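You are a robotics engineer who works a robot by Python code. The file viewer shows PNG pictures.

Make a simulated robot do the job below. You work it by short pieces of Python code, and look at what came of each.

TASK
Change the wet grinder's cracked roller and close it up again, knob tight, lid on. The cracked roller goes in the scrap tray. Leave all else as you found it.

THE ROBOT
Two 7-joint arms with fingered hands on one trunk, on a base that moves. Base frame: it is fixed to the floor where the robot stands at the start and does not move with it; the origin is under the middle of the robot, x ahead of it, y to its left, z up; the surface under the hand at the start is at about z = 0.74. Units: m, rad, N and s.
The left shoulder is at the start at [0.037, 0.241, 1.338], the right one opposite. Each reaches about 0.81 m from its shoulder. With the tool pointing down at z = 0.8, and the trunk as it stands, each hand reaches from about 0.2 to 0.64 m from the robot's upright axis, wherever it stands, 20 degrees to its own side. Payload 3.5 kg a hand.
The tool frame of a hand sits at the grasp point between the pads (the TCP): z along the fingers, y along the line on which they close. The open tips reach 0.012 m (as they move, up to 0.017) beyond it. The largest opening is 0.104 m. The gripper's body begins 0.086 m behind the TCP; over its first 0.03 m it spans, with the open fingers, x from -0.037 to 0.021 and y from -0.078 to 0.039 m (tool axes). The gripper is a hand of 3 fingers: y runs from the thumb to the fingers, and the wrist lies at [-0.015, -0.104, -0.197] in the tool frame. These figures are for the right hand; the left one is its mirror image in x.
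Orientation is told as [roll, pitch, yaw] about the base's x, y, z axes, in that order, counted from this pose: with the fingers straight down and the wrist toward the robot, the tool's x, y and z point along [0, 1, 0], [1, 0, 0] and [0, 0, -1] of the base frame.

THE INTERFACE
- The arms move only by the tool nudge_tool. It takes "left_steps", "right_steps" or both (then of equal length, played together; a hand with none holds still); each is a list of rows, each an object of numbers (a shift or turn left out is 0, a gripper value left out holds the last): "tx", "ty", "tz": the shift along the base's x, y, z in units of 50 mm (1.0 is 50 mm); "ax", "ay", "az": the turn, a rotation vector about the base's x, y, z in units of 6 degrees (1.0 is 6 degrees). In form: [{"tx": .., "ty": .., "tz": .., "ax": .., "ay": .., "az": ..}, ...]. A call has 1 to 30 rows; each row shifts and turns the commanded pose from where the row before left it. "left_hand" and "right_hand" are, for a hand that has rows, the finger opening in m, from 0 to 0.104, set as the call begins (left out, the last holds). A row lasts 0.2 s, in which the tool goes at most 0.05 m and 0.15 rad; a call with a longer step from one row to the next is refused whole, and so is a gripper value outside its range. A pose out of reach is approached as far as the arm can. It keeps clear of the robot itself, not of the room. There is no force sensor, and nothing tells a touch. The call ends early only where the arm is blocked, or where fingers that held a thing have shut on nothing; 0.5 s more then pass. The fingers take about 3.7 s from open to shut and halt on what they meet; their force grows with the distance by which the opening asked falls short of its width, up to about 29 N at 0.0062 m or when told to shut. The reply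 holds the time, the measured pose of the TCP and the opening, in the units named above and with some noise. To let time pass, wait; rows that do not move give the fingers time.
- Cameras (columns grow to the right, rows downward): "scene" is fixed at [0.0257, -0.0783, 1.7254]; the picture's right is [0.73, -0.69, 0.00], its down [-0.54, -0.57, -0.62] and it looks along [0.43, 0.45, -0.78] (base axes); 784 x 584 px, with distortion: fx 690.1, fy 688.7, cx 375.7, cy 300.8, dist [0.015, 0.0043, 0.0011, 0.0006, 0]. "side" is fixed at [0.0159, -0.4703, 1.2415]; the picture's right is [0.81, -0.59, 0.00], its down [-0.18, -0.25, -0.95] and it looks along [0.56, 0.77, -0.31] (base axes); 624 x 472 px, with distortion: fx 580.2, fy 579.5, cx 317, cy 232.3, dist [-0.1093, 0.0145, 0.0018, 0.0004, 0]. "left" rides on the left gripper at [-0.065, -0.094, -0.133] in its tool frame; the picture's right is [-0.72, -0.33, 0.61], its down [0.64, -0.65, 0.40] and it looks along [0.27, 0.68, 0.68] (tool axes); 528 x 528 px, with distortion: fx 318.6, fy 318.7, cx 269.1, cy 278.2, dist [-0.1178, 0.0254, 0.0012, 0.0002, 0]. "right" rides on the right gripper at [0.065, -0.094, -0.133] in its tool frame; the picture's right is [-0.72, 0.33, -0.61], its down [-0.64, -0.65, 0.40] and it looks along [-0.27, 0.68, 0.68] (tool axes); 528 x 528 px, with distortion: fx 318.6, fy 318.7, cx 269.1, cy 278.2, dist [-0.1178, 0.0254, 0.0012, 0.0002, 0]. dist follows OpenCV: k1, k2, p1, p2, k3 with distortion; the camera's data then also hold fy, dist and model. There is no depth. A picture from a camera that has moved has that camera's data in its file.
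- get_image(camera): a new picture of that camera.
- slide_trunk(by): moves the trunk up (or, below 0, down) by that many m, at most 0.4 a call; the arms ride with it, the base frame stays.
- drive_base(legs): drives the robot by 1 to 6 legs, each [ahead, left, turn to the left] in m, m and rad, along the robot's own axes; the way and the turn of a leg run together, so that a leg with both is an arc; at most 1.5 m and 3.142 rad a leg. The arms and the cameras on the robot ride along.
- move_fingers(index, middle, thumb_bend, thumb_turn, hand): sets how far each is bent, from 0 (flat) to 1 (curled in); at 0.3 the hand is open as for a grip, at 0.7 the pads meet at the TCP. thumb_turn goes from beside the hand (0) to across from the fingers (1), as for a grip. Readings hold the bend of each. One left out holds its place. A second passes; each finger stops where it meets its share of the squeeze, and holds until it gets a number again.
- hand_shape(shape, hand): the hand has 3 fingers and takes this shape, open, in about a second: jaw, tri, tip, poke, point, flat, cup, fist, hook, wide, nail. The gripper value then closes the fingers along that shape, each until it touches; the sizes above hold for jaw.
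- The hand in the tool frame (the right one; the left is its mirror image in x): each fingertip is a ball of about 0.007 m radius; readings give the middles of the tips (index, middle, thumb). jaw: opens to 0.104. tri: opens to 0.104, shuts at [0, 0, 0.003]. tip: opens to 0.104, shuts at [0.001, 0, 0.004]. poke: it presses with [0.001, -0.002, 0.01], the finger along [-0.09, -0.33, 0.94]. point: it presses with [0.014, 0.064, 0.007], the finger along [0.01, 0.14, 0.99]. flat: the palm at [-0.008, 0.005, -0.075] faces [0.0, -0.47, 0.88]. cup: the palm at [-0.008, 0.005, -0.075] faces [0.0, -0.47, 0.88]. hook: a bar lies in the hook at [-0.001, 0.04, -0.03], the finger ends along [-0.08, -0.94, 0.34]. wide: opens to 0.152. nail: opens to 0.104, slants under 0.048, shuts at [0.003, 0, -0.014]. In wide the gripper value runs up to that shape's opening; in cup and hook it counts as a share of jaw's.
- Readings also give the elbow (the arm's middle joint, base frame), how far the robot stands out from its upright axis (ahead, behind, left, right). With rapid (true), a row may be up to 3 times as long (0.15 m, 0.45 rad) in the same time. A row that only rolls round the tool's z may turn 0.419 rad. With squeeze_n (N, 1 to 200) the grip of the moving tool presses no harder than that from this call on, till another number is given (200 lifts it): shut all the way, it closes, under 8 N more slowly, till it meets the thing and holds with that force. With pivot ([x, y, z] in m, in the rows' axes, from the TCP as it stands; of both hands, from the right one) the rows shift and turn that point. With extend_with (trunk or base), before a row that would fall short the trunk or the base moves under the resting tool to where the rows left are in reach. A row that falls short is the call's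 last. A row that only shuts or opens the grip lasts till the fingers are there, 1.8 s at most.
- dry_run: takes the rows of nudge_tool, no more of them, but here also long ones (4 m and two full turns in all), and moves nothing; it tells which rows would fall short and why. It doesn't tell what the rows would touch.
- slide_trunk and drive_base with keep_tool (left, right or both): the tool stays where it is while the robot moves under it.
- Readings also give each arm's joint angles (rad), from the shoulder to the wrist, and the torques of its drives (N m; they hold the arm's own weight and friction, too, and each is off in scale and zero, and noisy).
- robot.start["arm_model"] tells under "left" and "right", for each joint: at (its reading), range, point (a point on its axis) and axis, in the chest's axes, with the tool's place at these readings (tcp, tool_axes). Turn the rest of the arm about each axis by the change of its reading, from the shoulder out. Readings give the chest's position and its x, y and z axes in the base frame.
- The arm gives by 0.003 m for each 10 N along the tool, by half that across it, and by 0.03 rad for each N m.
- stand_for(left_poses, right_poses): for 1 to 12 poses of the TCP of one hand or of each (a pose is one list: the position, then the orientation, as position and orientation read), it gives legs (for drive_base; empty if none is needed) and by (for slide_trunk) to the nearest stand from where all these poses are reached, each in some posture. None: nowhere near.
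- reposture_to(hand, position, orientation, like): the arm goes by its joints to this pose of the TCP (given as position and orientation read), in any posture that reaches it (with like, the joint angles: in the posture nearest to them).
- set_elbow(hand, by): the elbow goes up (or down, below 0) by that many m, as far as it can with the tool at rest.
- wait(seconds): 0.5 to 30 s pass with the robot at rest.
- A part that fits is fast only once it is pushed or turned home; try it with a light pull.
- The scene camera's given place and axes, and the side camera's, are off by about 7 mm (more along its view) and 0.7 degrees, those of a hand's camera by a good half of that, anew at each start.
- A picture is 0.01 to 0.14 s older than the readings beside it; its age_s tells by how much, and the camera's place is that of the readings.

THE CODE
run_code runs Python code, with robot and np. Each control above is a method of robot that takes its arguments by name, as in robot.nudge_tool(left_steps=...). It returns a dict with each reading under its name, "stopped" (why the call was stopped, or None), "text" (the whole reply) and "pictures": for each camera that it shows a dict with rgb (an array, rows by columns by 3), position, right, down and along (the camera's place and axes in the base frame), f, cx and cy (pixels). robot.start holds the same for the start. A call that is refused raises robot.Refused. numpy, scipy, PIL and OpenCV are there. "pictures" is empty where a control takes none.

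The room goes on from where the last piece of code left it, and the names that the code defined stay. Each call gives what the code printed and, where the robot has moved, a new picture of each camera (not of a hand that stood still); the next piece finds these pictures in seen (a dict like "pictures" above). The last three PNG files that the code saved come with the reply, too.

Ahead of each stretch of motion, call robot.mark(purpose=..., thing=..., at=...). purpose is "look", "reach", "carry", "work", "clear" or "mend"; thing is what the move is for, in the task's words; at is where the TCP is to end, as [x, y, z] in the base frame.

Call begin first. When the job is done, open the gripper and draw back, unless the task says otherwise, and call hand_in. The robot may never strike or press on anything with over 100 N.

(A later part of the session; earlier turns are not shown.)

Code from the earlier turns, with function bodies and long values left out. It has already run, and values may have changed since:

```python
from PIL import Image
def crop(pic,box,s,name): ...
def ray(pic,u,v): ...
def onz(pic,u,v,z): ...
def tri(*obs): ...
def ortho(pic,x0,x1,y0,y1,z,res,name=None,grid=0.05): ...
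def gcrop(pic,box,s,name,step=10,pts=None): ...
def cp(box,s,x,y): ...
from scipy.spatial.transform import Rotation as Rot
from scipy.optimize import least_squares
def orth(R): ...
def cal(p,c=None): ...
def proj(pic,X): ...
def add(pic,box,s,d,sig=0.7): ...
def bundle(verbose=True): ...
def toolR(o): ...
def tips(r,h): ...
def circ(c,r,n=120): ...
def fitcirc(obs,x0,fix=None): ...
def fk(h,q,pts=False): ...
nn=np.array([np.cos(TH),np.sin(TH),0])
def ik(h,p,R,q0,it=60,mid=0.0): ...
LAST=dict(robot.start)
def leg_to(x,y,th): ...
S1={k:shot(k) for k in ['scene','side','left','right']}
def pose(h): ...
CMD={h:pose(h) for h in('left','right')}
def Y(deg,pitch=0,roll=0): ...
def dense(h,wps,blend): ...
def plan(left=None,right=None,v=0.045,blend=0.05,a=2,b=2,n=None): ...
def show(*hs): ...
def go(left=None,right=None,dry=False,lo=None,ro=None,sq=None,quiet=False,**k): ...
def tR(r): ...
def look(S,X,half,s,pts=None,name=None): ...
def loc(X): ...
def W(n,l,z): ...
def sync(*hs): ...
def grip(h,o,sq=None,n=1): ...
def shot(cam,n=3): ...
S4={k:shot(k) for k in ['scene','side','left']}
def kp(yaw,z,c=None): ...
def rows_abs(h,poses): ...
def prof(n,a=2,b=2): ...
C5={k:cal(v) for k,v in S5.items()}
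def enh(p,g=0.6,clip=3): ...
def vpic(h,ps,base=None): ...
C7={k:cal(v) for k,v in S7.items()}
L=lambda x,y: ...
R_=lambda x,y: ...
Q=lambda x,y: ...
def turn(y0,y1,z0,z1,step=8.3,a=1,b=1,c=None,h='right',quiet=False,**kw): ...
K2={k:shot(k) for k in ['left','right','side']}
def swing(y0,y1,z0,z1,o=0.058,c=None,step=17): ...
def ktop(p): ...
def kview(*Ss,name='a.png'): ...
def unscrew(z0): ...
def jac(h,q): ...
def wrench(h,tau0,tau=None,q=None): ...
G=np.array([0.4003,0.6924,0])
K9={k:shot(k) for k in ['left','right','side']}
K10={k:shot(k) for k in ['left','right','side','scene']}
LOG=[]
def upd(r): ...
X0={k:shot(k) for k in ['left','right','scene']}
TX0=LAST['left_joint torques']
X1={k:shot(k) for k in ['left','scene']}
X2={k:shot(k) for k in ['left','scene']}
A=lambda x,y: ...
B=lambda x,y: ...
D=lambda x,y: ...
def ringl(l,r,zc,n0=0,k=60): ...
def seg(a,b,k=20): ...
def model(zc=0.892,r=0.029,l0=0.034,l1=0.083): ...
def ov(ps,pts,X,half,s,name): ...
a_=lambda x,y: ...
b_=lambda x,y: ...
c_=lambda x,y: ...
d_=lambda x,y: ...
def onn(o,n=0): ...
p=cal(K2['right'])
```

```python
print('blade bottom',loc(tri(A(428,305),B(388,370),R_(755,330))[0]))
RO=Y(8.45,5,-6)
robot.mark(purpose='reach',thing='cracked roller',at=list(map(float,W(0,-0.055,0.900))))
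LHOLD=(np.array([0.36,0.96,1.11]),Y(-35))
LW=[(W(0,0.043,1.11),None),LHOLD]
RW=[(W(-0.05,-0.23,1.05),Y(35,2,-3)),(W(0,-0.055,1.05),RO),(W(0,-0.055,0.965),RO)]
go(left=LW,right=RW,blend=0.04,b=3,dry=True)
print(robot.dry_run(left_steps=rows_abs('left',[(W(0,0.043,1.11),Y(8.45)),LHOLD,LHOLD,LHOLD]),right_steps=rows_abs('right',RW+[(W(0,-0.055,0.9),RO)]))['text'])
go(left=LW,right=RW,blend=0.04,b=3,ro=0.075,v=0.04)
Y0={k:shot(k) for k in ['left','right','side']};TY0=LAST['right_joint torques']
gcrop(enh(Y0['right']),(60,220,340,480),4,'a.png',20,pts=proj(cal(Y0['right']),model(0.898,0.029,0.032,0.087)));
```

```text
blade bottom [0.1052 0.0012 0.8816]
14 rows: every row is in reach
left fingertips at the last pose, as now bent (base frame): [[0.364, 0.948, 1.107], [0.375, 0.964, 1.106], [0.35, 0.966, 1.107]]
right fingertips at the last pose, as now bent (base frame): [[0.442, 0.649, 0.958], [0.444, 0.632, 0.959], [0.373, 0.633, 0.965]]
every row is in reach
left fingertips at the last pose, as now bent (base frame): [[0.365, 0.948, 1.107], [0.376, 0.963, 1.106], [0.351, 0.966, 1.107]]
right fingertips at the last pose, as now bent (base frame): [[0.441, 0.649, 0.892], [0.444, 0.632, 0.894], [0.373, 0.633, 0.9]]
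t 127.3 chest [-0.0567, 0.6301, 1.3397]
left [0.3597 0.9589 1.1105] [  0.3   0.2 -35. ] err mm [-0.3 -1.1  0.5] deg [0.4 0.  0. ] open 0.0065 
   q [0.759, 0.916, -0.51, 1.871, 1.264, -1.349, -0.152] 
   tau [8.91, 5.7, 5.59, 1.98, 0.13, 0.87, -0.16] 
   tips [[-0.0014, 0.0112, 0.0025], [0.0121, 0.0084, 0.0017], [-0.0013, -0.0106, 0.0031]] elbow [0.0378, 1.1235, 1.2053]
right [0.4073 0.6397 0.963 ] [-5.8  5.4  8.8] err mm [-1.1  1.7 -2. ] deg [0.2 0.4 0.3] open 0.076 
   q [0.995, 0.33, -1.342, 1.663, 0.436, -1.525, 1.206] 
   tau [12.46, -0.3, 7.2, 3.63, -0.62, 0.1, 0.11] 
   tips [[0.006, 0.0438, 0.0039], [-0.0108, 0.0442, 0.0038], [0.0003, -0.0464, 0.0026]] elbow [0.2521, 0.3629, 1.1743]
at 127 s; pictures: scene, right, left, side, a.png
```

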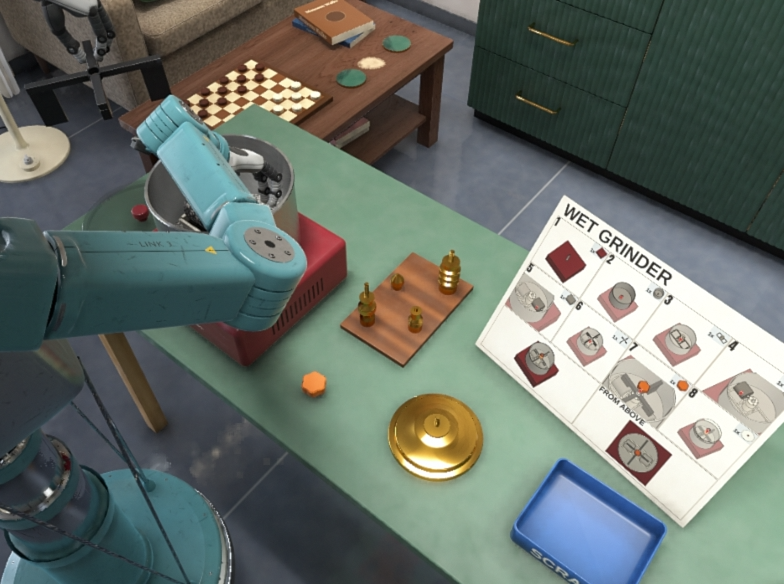

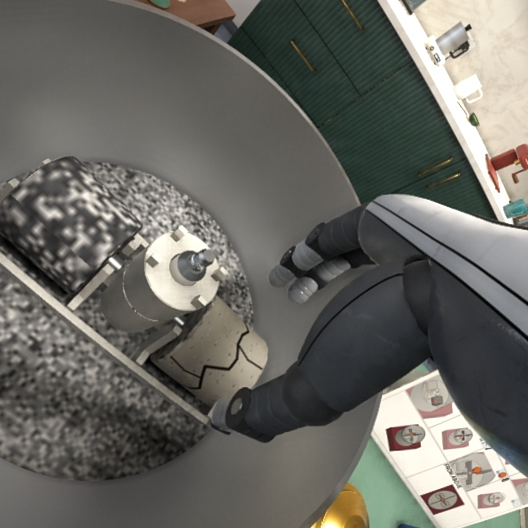

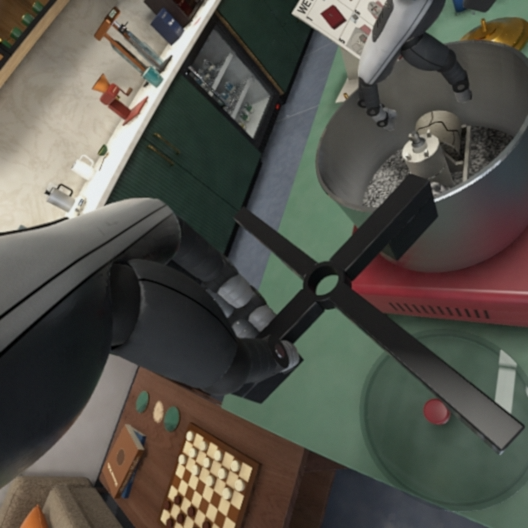

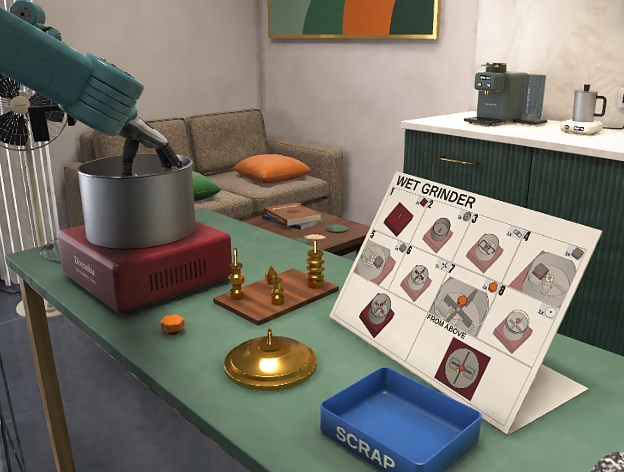

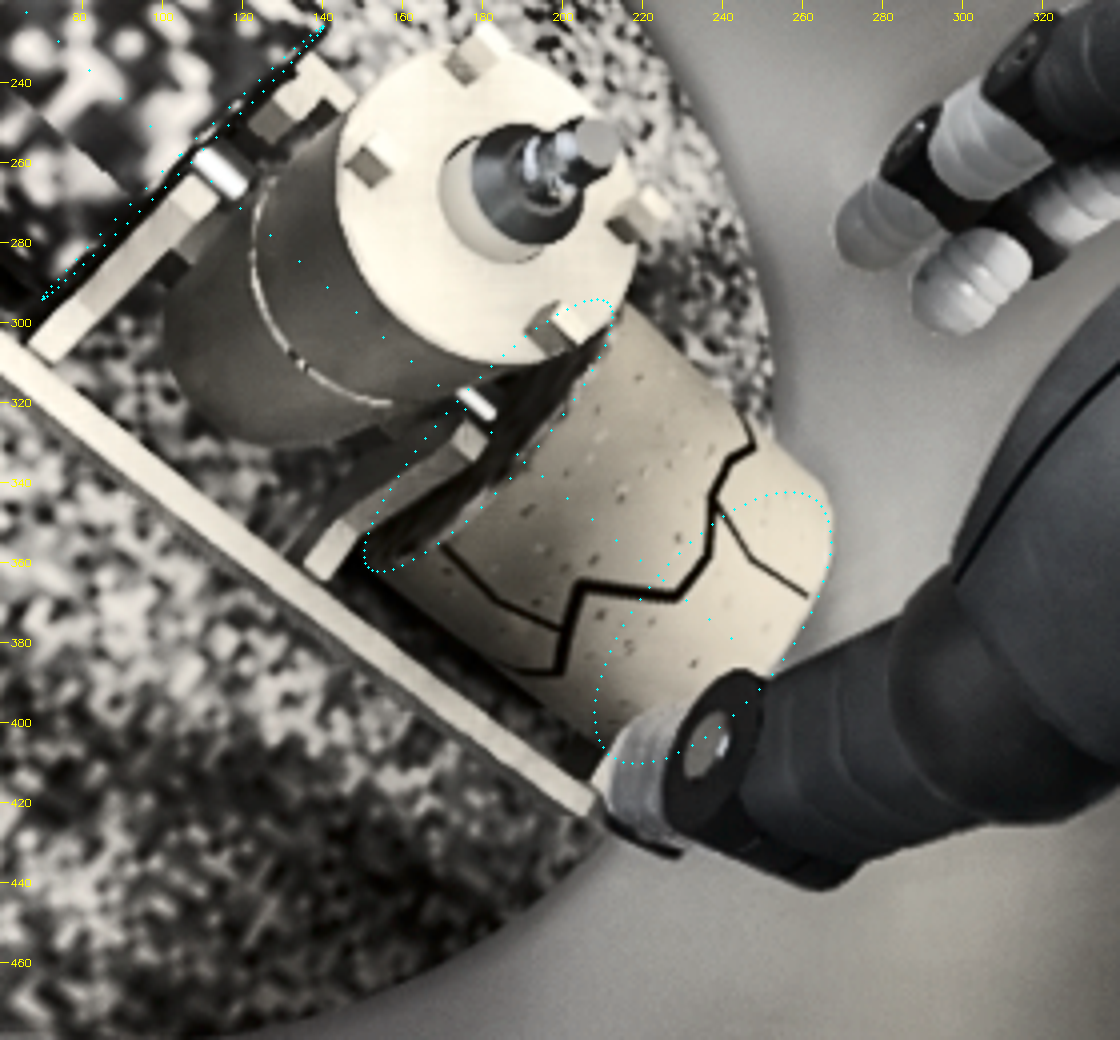

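```python
Y0['scene']=shot('scene')
gcrop(enh(Y0['left']),(190,150,528,528),3,'a.png',20)
gcrop(enh(X2['left']),(190,150,528,528),3,'b.png',20)
Image.fromarray(np.hstack([gcrop(enh(Y0['scene']),(10,0,190,140),5,None,20),gcrop(enh(Y0['side']),(0,70,140,210),5,None,20)])).save('c.png')
print(LAST['text'])
```

```text
time_s: 127.3
left_position: [0.3597, 0.9589, 1.1105]
left_orientation: [0.005, 0.004, -0.61]
left_opening: 0.0065
left_shape: jaw
left_bend: [0.67, 0.7, 0.68, 1.0]
left_fingertips: [[-0.0014, 0.0112, 0.0025], [0.0121, 0.0084, 0.0017], [-0.0013, -0.0106, 0.0031]]
left_joint angles: [0.759, 0.916, -0.51, 1.871, 1.264, -1.349, -0.152]
left_joint torques: [8.91, 5.7, 5.59, 1.98, 0.13, 0.87, -0.16]
left_elbow: [0.0378, 1.1235, 1.2053]
right_position: [0.4073, 0.6397, 0.963]
right_orientation: [-0.101, 0.094, 0.153]
right_opening: 0.076
right_shape: jaw
right_bend: [0.41, 0.41, 0.41, 0.99]
right_fingertips: [[0.006, 0.0438, 0.0039], [-0.0108, 0.0442, 0.0038], [0.0003, -0.0464, 0.0026]]
right_joint angles: [0.995, 0.33, -1.342, 1.663, 0.436, -1.525, 1.206]
right_joint torques: [12.46, -0.3, 7.2, 3.63, -0.62, 0.1, 0.11]
right_elbow: [0.2521, 0.3629, 1.1743]
left joints allow a turn about the tool's z of: [2.793, -2.967]
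right joints allow a turn about the tool's z of: [1.745, -2.269]
trunk travel left (down, up): [-0.433, 0.321]
robot x, y, heading: [-0.0734, 0.6268, 0.147]
stands out: [0.551, 0.24, 0.549, 0.375]
chest position: [-0.0567, 0.6301, 1.3397]
chest axes: [[0.9878, 0.1489, -0.0461], [-0.1491, 0.9888, 0.0], [0.0455, 0.0069, 0.9989]]
at 127 s; pictures: a.png, b.png, c.png
```

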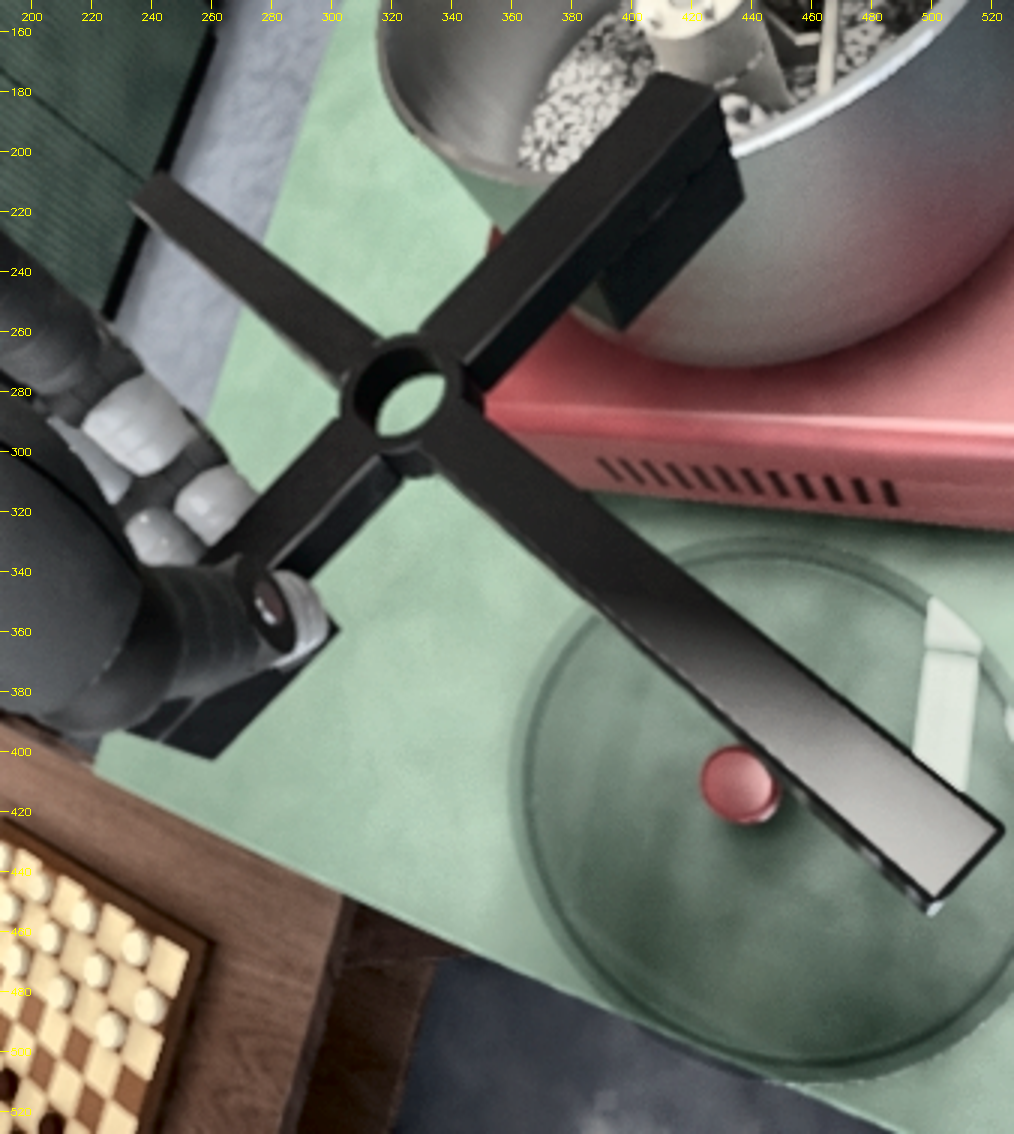

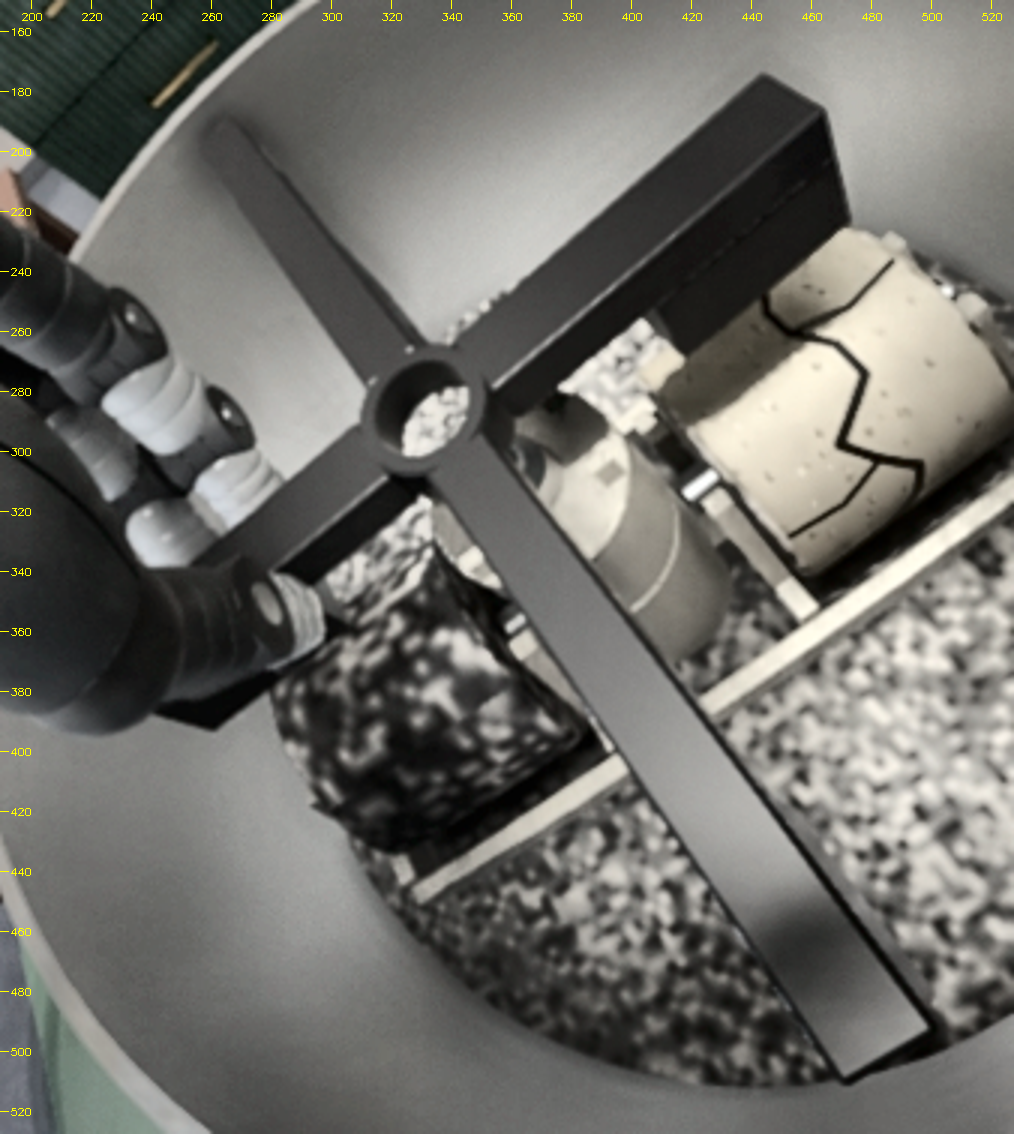

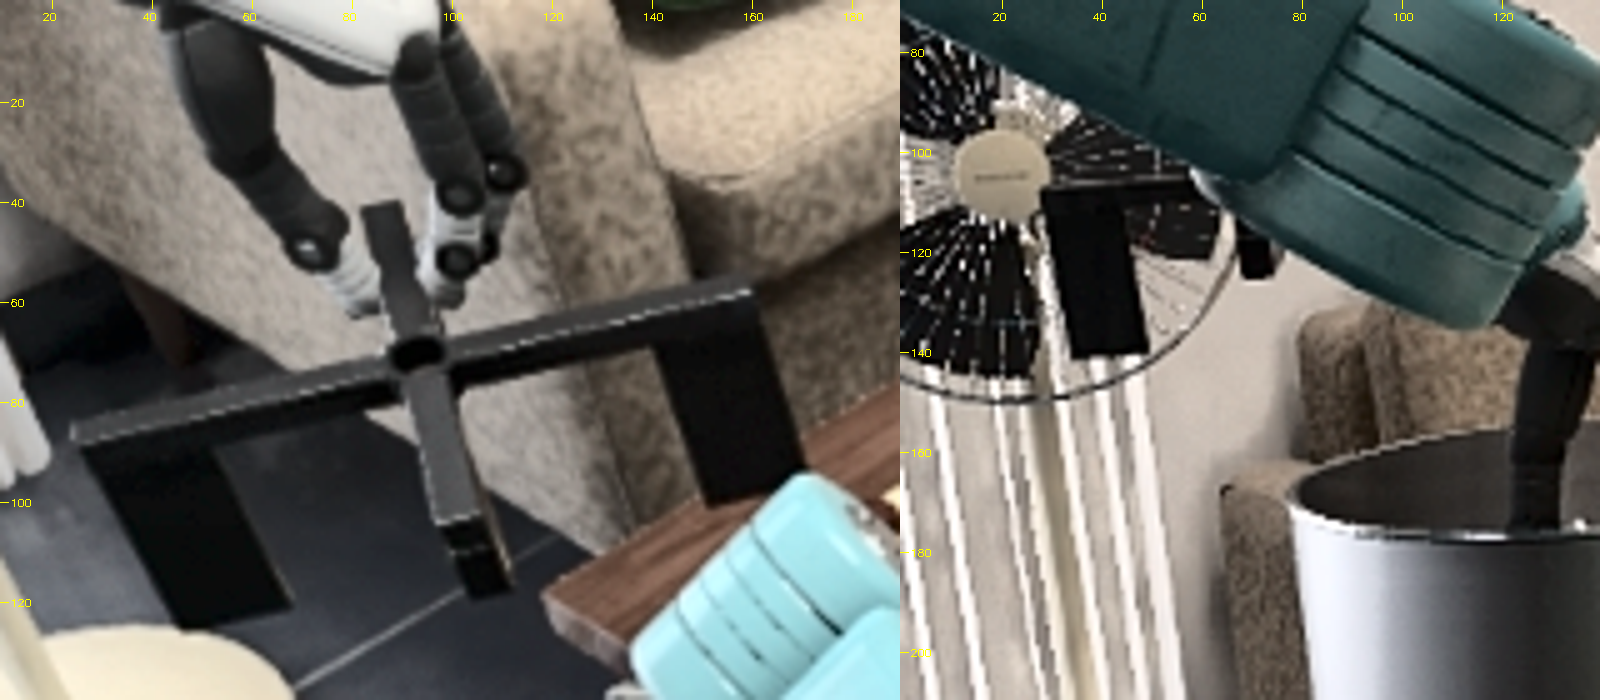

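```python
for q in[(1120,1238),(325,147),(285,185),(970,159),(1040,212),(570,532)]: print(loc(onz(*D(*q),0.967)))
for q in[(1152,1188),(560,96),(610,92),(370,845),(413,950)]: print(loc(onz(*A(*q),0.967)))
CM=dict(fr=(0.1025,-0.005,0),fl=(0.1025,0.005,0),nr=(-0.1025,-0.005,0),nl=(-0.1025,0.005,0),rf=(0.006,-0.0765,0),rn=(-0.006,-0.0765,0),lf=(0.006,0.0765,0),ln=(-0.006,0.0765,0),hub=(0,0,0))
def fitpose(obs,M,p0,r0,w=None):
    def f(x):
        R=Rot.from_rotvec(x[3:])*r0
        return np.concatenate([(proj(p,x[:3]+R.apply(M[n]))-cp(box,s,*q)) for p,box,s,d in obs for n,q in d.items()])
    s=least_squares(f,np.r_[p0,0,0,0],x_scale=0.01);return s.x[:3],Rot.from_rotvec(s.x[3:])*r0,np.round(s.fun,1)
def inhand(p,r,ps): return ps[1].inv().apply(p-ps[0]),np.round((ps[1].inv()*r).as_euler('xyz',degrees=True),1)
o1=(cal(Y0['left']),(190,150),3,dict(fr=(163,171),fl=(133,205),rf=(655,72),rn=(717,90),nr=(1002,828),nl=(931,905),hub=(400,392)))
o2=(cal(Y0['scene']),(10,0),5,dict(ln=(361,207),lf=(400,203),nr=(78,445),fr=(750,292),rn=(440,527),rf=(484,517),hub=(417,352)))
for ob in([o1],[o1,o2]):
    p,r,e=fitpose(ob,CM,LHOLD[0],LHOLD[1]);print(p,r.as_euler('xyz',degrees=True),inhand(p,r,LHOLD),e)
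o0=(cal(X2['left']),(190,150),3,dict(fr=(230,115),rf=(765,73),rn=(825,110),nr=(933,1028),nl=(846,1082),hub=(424,408)))
p,r,e=fitpose([o0],CM,G+[0,0,1],Y(8));print(p,r.as_euler('xyz',degrees=True),inhand(p,r,X2['left']['cmd']),e)
```

```text
[-0.1035 -0.0049  0.967 ]
[ 0.1026 -0.0053  0.967 ]
[0.1024 0.0058 0.967 ]
[ 0.0062 -0.0769  0.967 ]
[-0.0071 -0.0769  0.967 ]
[0.     0.0002 0.967 ]
[-0.1024 -0.0021  0.967 ]
[0.1026 0.0075 0.967 ]
[ 0.1026 -0.0026  0.967 ]
[0.0062 0.0793 0.967 ]
[-0.0068  0.0798  0.967 ]
[0.3433 0.9208 1.1112] [  6.1349  -1.1893 -21.8676] (array([ 0.0088, -0.0417,  0.0012]), array([ 6.1, -1.2, 13.1])) [-0.5  1.1  0.5 -0.6  1.6 -0.3 -0.9 -0.  -1.2  1.6  1.3 -1.6 -0.8 -0.1]
[0.3436 0.9204 1.109 ] [  5.5956  -2.2891 -21.896 ] (array([ 0.0092, -0.0418, -0.001 ]), array([ 5.6, -2.3, 13.1])) [-0.3  0.8  0.8 -0.8  2.   0.6 -0.5  1.1 -2.   0.8  1.3 -3.1  1.1  0.8
 -0.2  0.2 -0.4 -0.6 -0.4 -1.  -0.8 -1.2 -1.3 -2.4 -2.  -2.3 -0.4 -0. ]
[0.3984 0.6913 0.9951] [ 1.8733 -0.7685  9.8899] (array([-0.002 , -0.0438,  0.0032]), array([ 1.9, -0.8,  1.4])) [ 0.2 -0.1  0.4  0.6 -0.7 -0.5 -0.4  1.   0.6 -0.8 -0.1 -0.3]
at 127 s; pictures: none, as the robot has not moved
```

```python
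sync('right')
go(right=[(W(0.0005,-0.0555,0.9005),RO)],v=0.02,a=2,b=3);print(wrench('right',TY0))
Y1={k:shot(k) for k in ['left','right','side']};TY1=LAST['right_joint torques']
gcrop(enh(Y1['right']),(100,170,380,460),3.6,'a.png',20,pts=proj(cal(Y1['right']),model(0.898,0.029,0.032,0.087)));
Image.fromarray(np.hstack([gcrop(Y1['left'],(310,0,528,190),4,None,20),gcrop(Y1['side'],(65,90,200,242),5,None,20)])).save('c.png')
```

```text
sync right [0.4085 0.6385 0.9646] [ 0.1  0.5 -0.4]
t 129.2 chest [-0.0559, 0.6302, 1.3383]
right [0.4089 0.6383 0.9012] [-5.8  5.4  8.8] err mm [-0.1  0.7  0.7] deg [0.2 0.4 0.3] open 0.076 
   q [0.922, 0.3, -1.403, 1.511, 0.358, -1.368, 1.23] 
   tau [12.24, -1.96, 6.7, 3.25, -0.63, 0.18, 0.04] 
   tips [[0.006, 0.0438, 0.0039], [-0.0108, 0.0442, 0.0038], [0.0003, -0.0464, 0.0026]] elbow [0.2364, 0.3682, 1.1536]
[ 0.38  1.67 -1.62 -0.25 -0.04 -0.01]
at 129 s; pictures: scene, right, side, a.png, c.png
```

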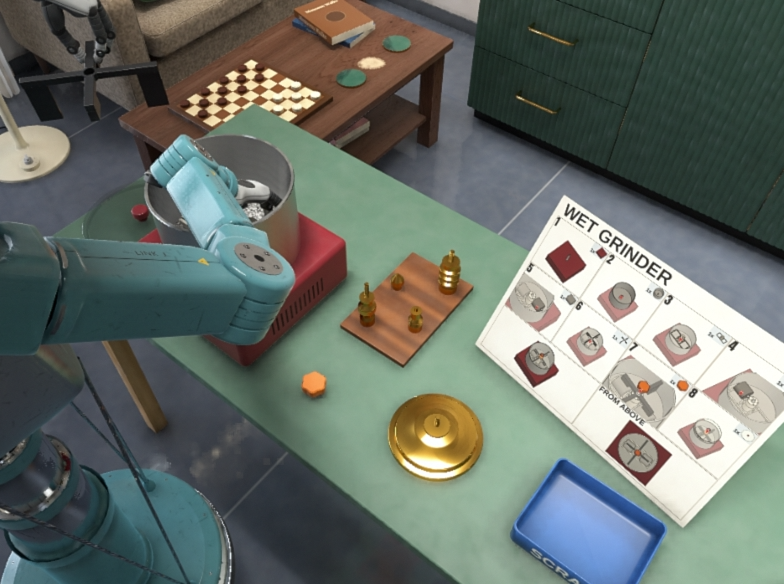

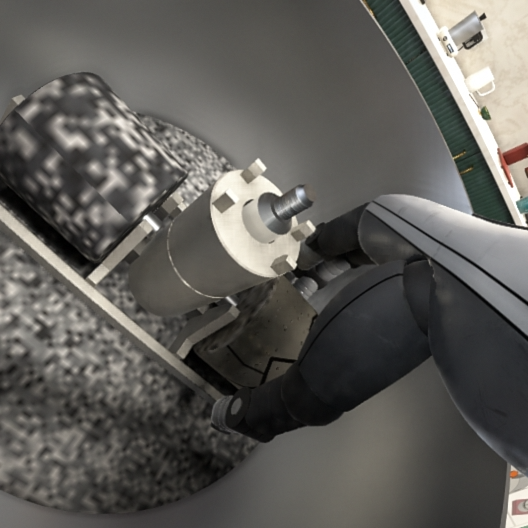

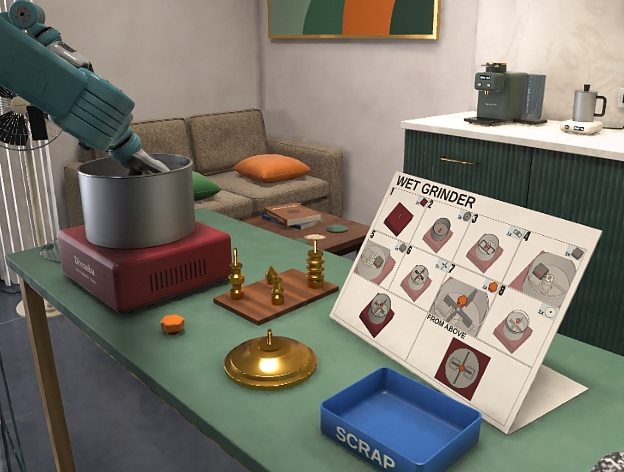

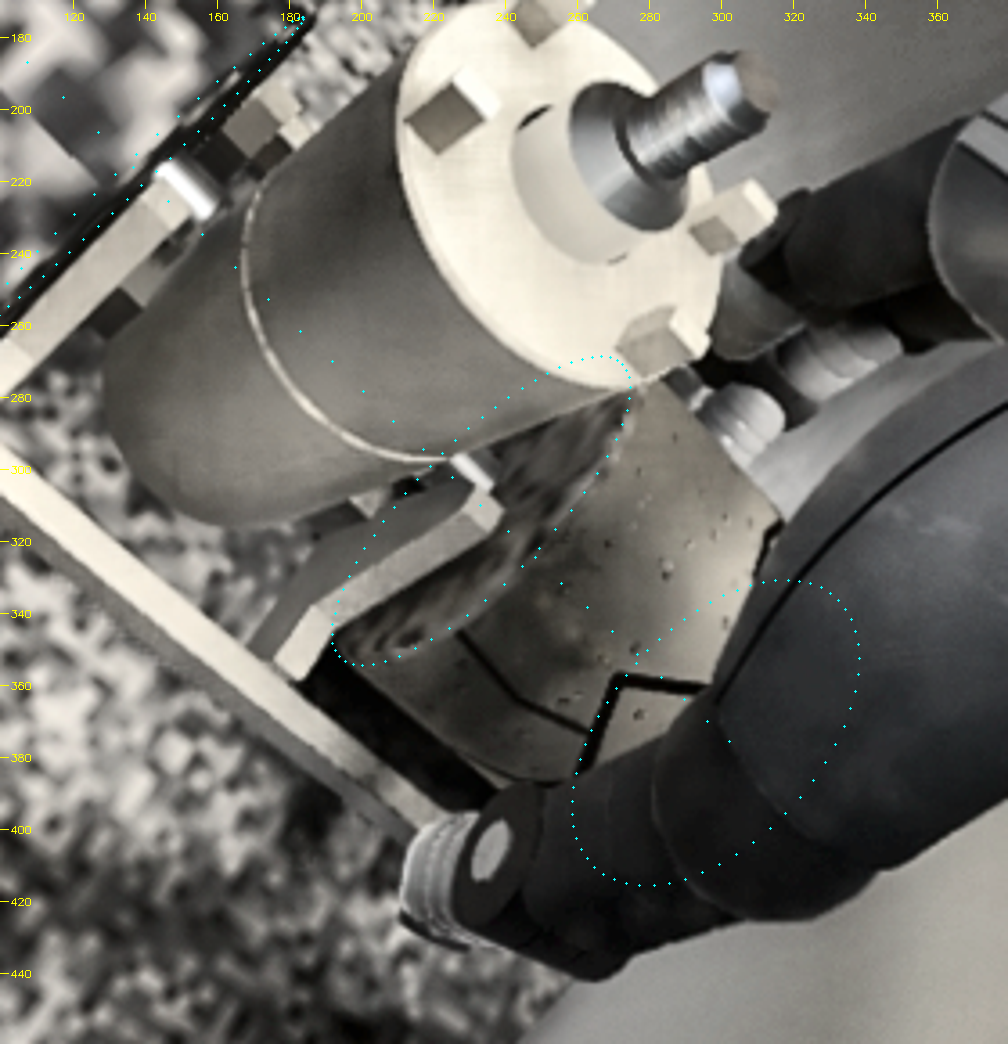

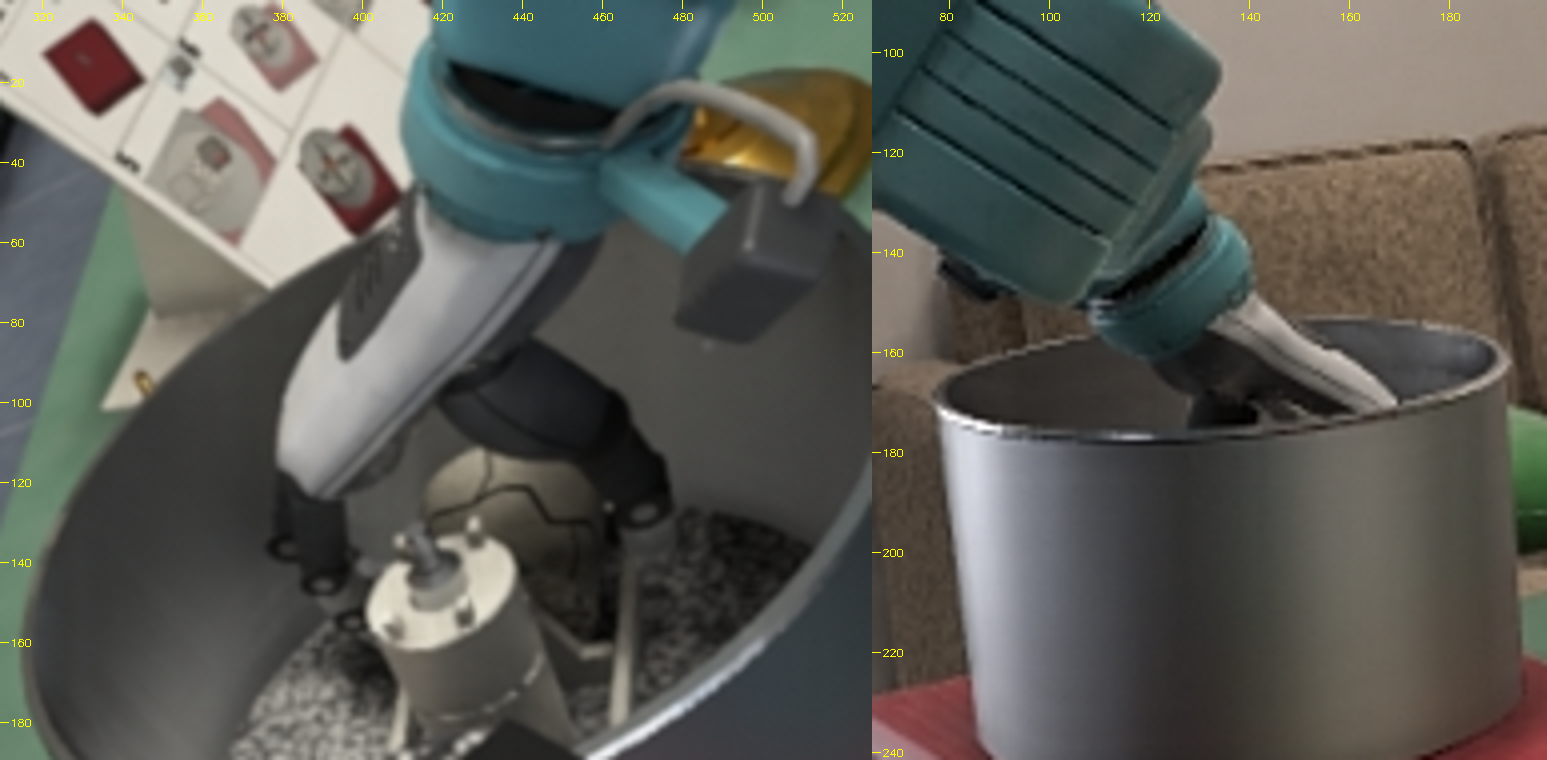

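```python
Y1['scene']=shot('scene')
gcrop(enh(Y1['left']),(190,150,528,528),3,'a.png',20)
Image.fromarray(np.hstack([gcrop(enh(Y0['scene']),(10,0,190,140),4.5,None,20),gcrop(enh(Y1['scene']),(10,0,190,140),4.5,None,20)])).save('c.png')
for l in LOG[-6:]: print(l['time_s'],l['left_opening'],l['left_bend'],l['left_fingertips'])
```

```text
117.9 0.0355 [0.56, 0.56, 0.57, 1.0] [[-0.0059, 0.0243, 0.0036], [0.011, 0.0248, 0.0041], [-0.0003, -0.0259, 0.0032]]
119.6 0.0355 [0.56, 0.56, 0.57, 1.0] [[-0.0059, 0.0243, 0.0036], [0.011, 0.0248, 0.0041], [-0.0003, -0.0259, 0.0032]]
121.5 0.0076 [0.68, 0.67, 0.68, 1.0] [[-0.0019, 0.0112, 0.0032], [0.0105, 0.0117, 0.0039], [0.0014, -0.0113, 0.0033]]
122.9 0.0064 [0.68, 0.67, 0.68, 1.0] [[-0.0068, 0.0113, 0.003], [0.0122, 0.0114, 0.004], [0.0002, -0.0109, 0.0032]]
127.3 0.0065 [0.67, 0.7, 0.68, 1.0] [[-0.0014, 0.0112, 0.0025], [0.0121, 0.0084, 0.0017], [-0.0013, -0.0106, 0.0031]]
129.2 0.0069 [0.67, 0.68, 0.68, 1.0] [[-0.0038, 0.0105, 0.0034], [0.0107, 0.0111, 0.003], [0.0, -0.0111, 0.0033]]
at 129 s; pictures: a.png, c.png
```

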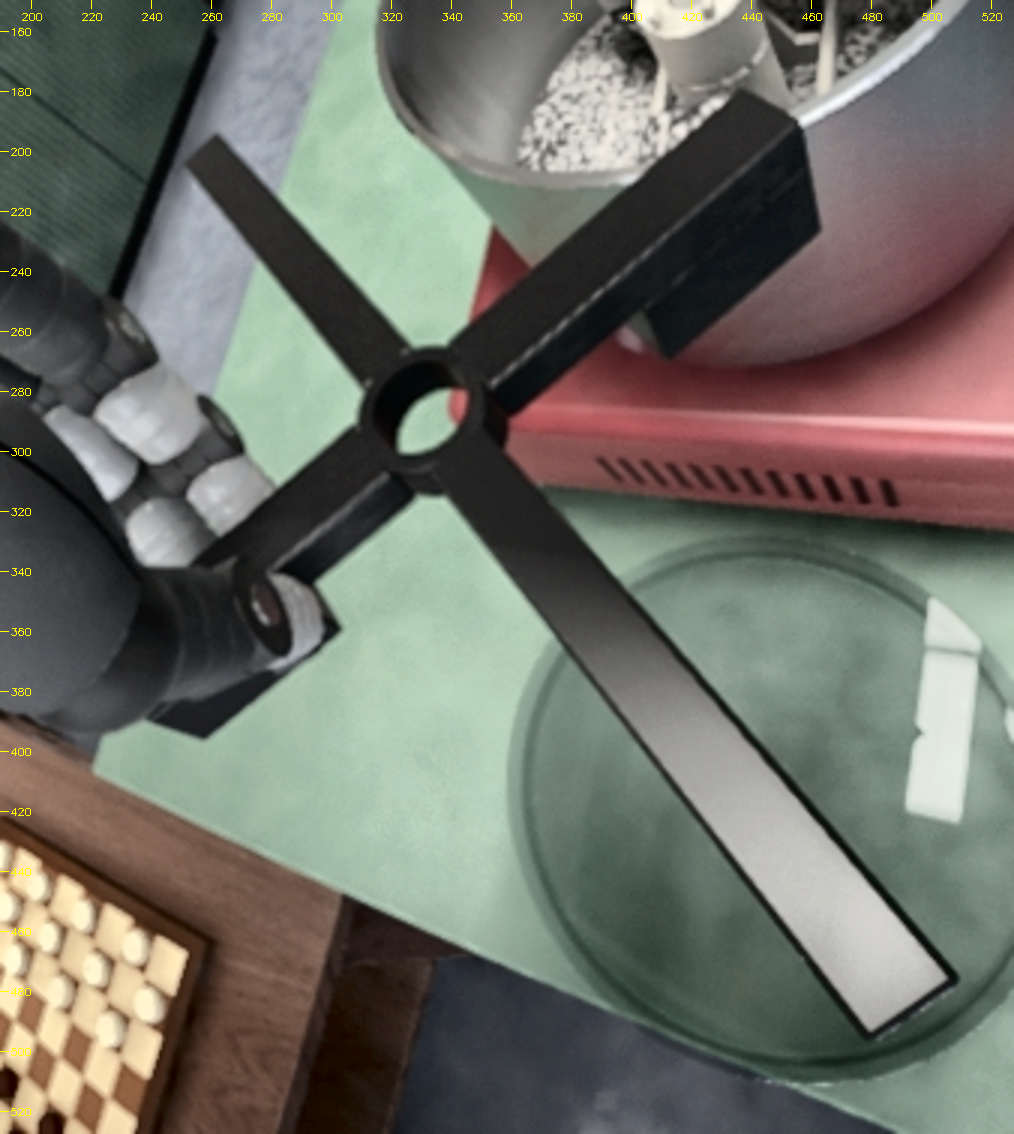

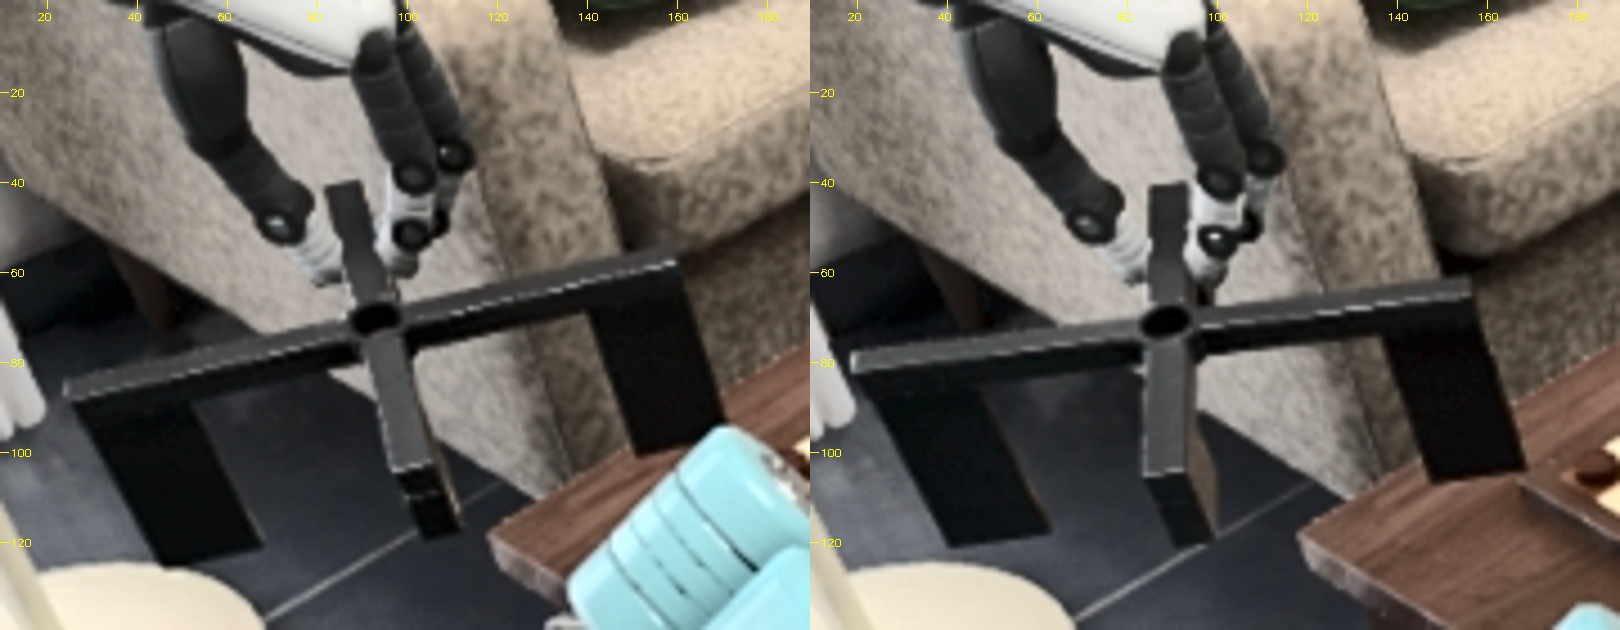

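```python
o1=(cal(Y1['left']),(190,150),3,dict(fr=(216,134),fl=(186,164),rf=(742,89),rn=(803,122),nr=(958,977),nl=(870,1038),hub=(422,406)))
o2=(cal(Y1['scene']),(10,0),4.5,{k:(x-810,y) for k,(x,y) in dict(ln=(1150,186),lf=(1186,184),nr=(853,370),fr=(1470,292),rn=(1144,473),rf=(1185,470),hub=(1165,321)).items()})
for ob in([o1],[o1,o2]):
    p,r,e=fitpose(ob,CM,LHOLD[0],LHOLD[1]);print(p,r.as_euler('xyz',degrees=True),inhand(p,r,LHOLD),e)
ps=[robot.get_image(camera='left')['pictures']['left'] for i in range(2)]
Image.fromarray(np.hstack([gcrop(enh(p),(190,240,320,400),3,None,20) for p in [X0['left'],X1['left'],X2['left'],ps[0]]])).save('c.png')
```

```text
[0.3369 0.9223 1.1121] [  5.7363  -0.4715 -30.4914] (array([ 0.0027, -0.0441,  0.0021]), array([ 5.7, -0.5,  4.5])) [ 0.4  0.2  0.4 -0.6  0.7  0.6 -1.3 -0.5 -1.2  1.2  1.7 -0.9 -0.5 -0.2]
[0.3371 0.9223 1.1104] [  4.8355  -1.2179 -30.6006] (array([ 0.0029, -0.044 ,  0.0004]), array([ 4.8, -1.2,  4.4])) [ 0.8  0.2  0.9 -0.5  0.9  1.  -1.2  0.1 -1.8  0.4  1.7 -2.1  0.9  0.9
 -0.4 -0.4 -0.7 -0.9 -0.2 -0.6 -1.2 -0.9 -0.7 -1.3 -1.6 -1.8 -0.5 -0.7]
at 129 s; pictures: c.png
```

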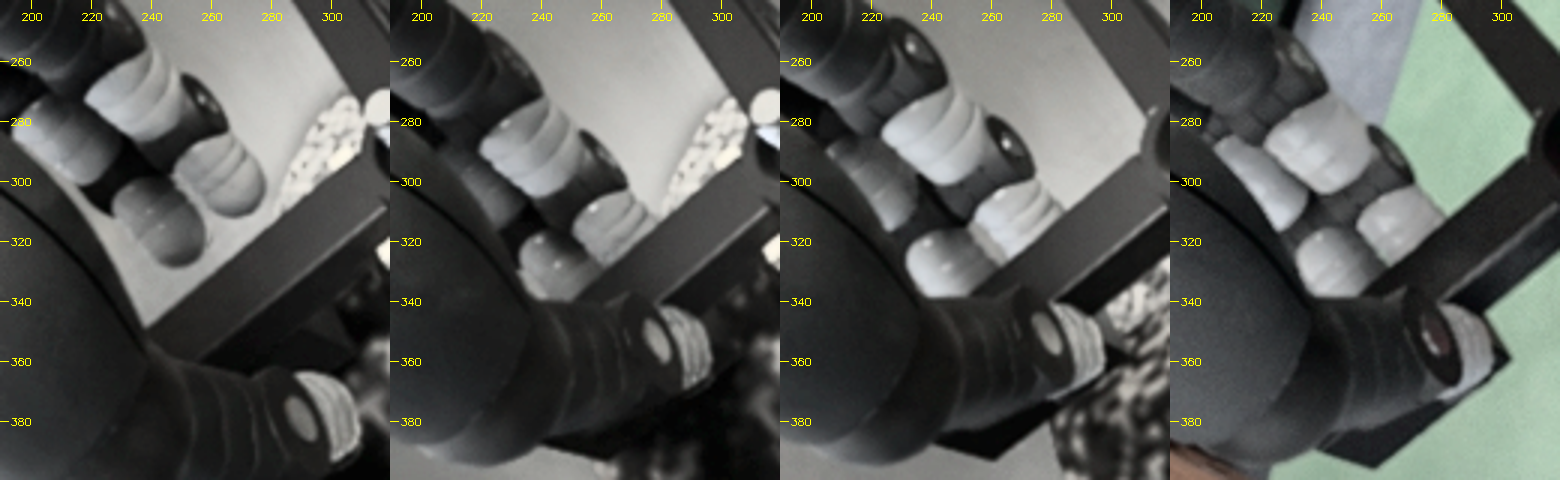

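```python
ROLL_IN=CMD['right']
r=upd(robot.nudge_tool(left_steps=[{'tx':0.}],right_steps=[{'tx':0.}],right_hand=0.0,squeeze_n=20));print(r['time_s']);show();print(wrench('right',TY1))
Y2={k:shot(k) for k in ['left','right']}
TRAY=np.array([0.481,-0.022,0.742])
robot.mark(purpose='carry',thing='cracked roller',at=[0.481,-0.022,0.777])
go(right=[(CMD['right'][0]+[0,0,0.03],None)],v=0.012,a=2,b=1);print(wrench('right',TY1));show('left')
Y3={k:shot(k) for k in ['left','right']}
Image.fromarray(np.hstack([gcrop(enh(S['right']),(150,220,340,420),3,None,20) for S in(Y1,Y2,Y3)])).save('a.png')
Image.fromarray(np.hstack([gcrop(S['left'],(190,0,528,528),1.4,None,50) for S in(Y1,Y2,Y3)])).save('b.png')
```

```text
131.1
left [0.3596 0.9588 1.1104] [  0.3   0.2 -35. ] err mm [-0.4 -1.2  0.4] deg [0.4 0.  0. ] open 0.0072 
   q [0.759, 0.916, -0.51, 1.873, 1.264, -1.349, -0.15] 
   tau [9.32, 4.9, 5.58, 1.86, 0.12, 0.8, -0.21] 
   tips [[-0.0065, 0.0114, 0.0025], [0.0098, 0.0123, 0.0038], [0.0008, -0.012, 0.003]] elbow [0.0376, 1.1195, 1.209]
right [0.409  0.6382 0.901 ] [-5.8  5.4  8.8] err mm [0.  0.6 0.5] deg [0.2 0.4 0.3] open 0.051 
   q [0.922, 0.3, -1.403, 1.511, 0.356, -1.368, 1.229] 
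   tau [13.15, -1.53, 7.0, 3.54, -0.51, 0.13, 0.09] 
   tips [[0.0061, 0.0317, 0.004], [-0.0113, 0.0321, 0.0048], [0.0004, -0.0365, 0.0029]] elbow [0.2364, 0.3682, 1.1536]
[-0.56 -0.7   1.92  0.1   0.09 -0.02]
t 132.4 chest [-0.0555, 0.6303, 1.3382]
right [0.4077 0.6378 0.9322] [-5.8  5.4  8.8] err mm [-1.3  0.2  1.7] deg [0.2 0.4 0.3] open 0.0506 
   q [0.953, 0.323, -1.368, 1.597, 0.391, -1.447, 1.215] 
   tau [15.21, -1.16, 9.03, 4.36, -0.81, 0.17, 0.03] 
   tips [[0.0061, 0.0317, 0.004], [-0.0113, 0.0321, 0.0048], [0.0001, -0.0367, 0.0029]] elbow [0.2418, 0.3624, 1.163]
[-0.46 -1.99  7.82  0.25  0.26  0.11]
left [0.3598 0.9589 1.1103] [  0.2   0.2 -35. ] err mm [-0.2 -1.1  0.3] deg [0.3 0.1 0. ] open 0.0071 
   q [0.759, 0.916, -0.51, 1.873, 1.264, -1.349, -0.15] 
   tau [9.2, 5.1, 5.44, 1.83, 0.1, 0.77, -0.15] 
   tips [[-0.0061, 0.0117, 0.0044], [0.0098, 0.011, 0.0042], [0.0002, -0.0121, 0.0032]] elbow [0.0376, 1.1195, 1.209]
at 132 s; pictures: scene, right, side, a.png, b.png
```

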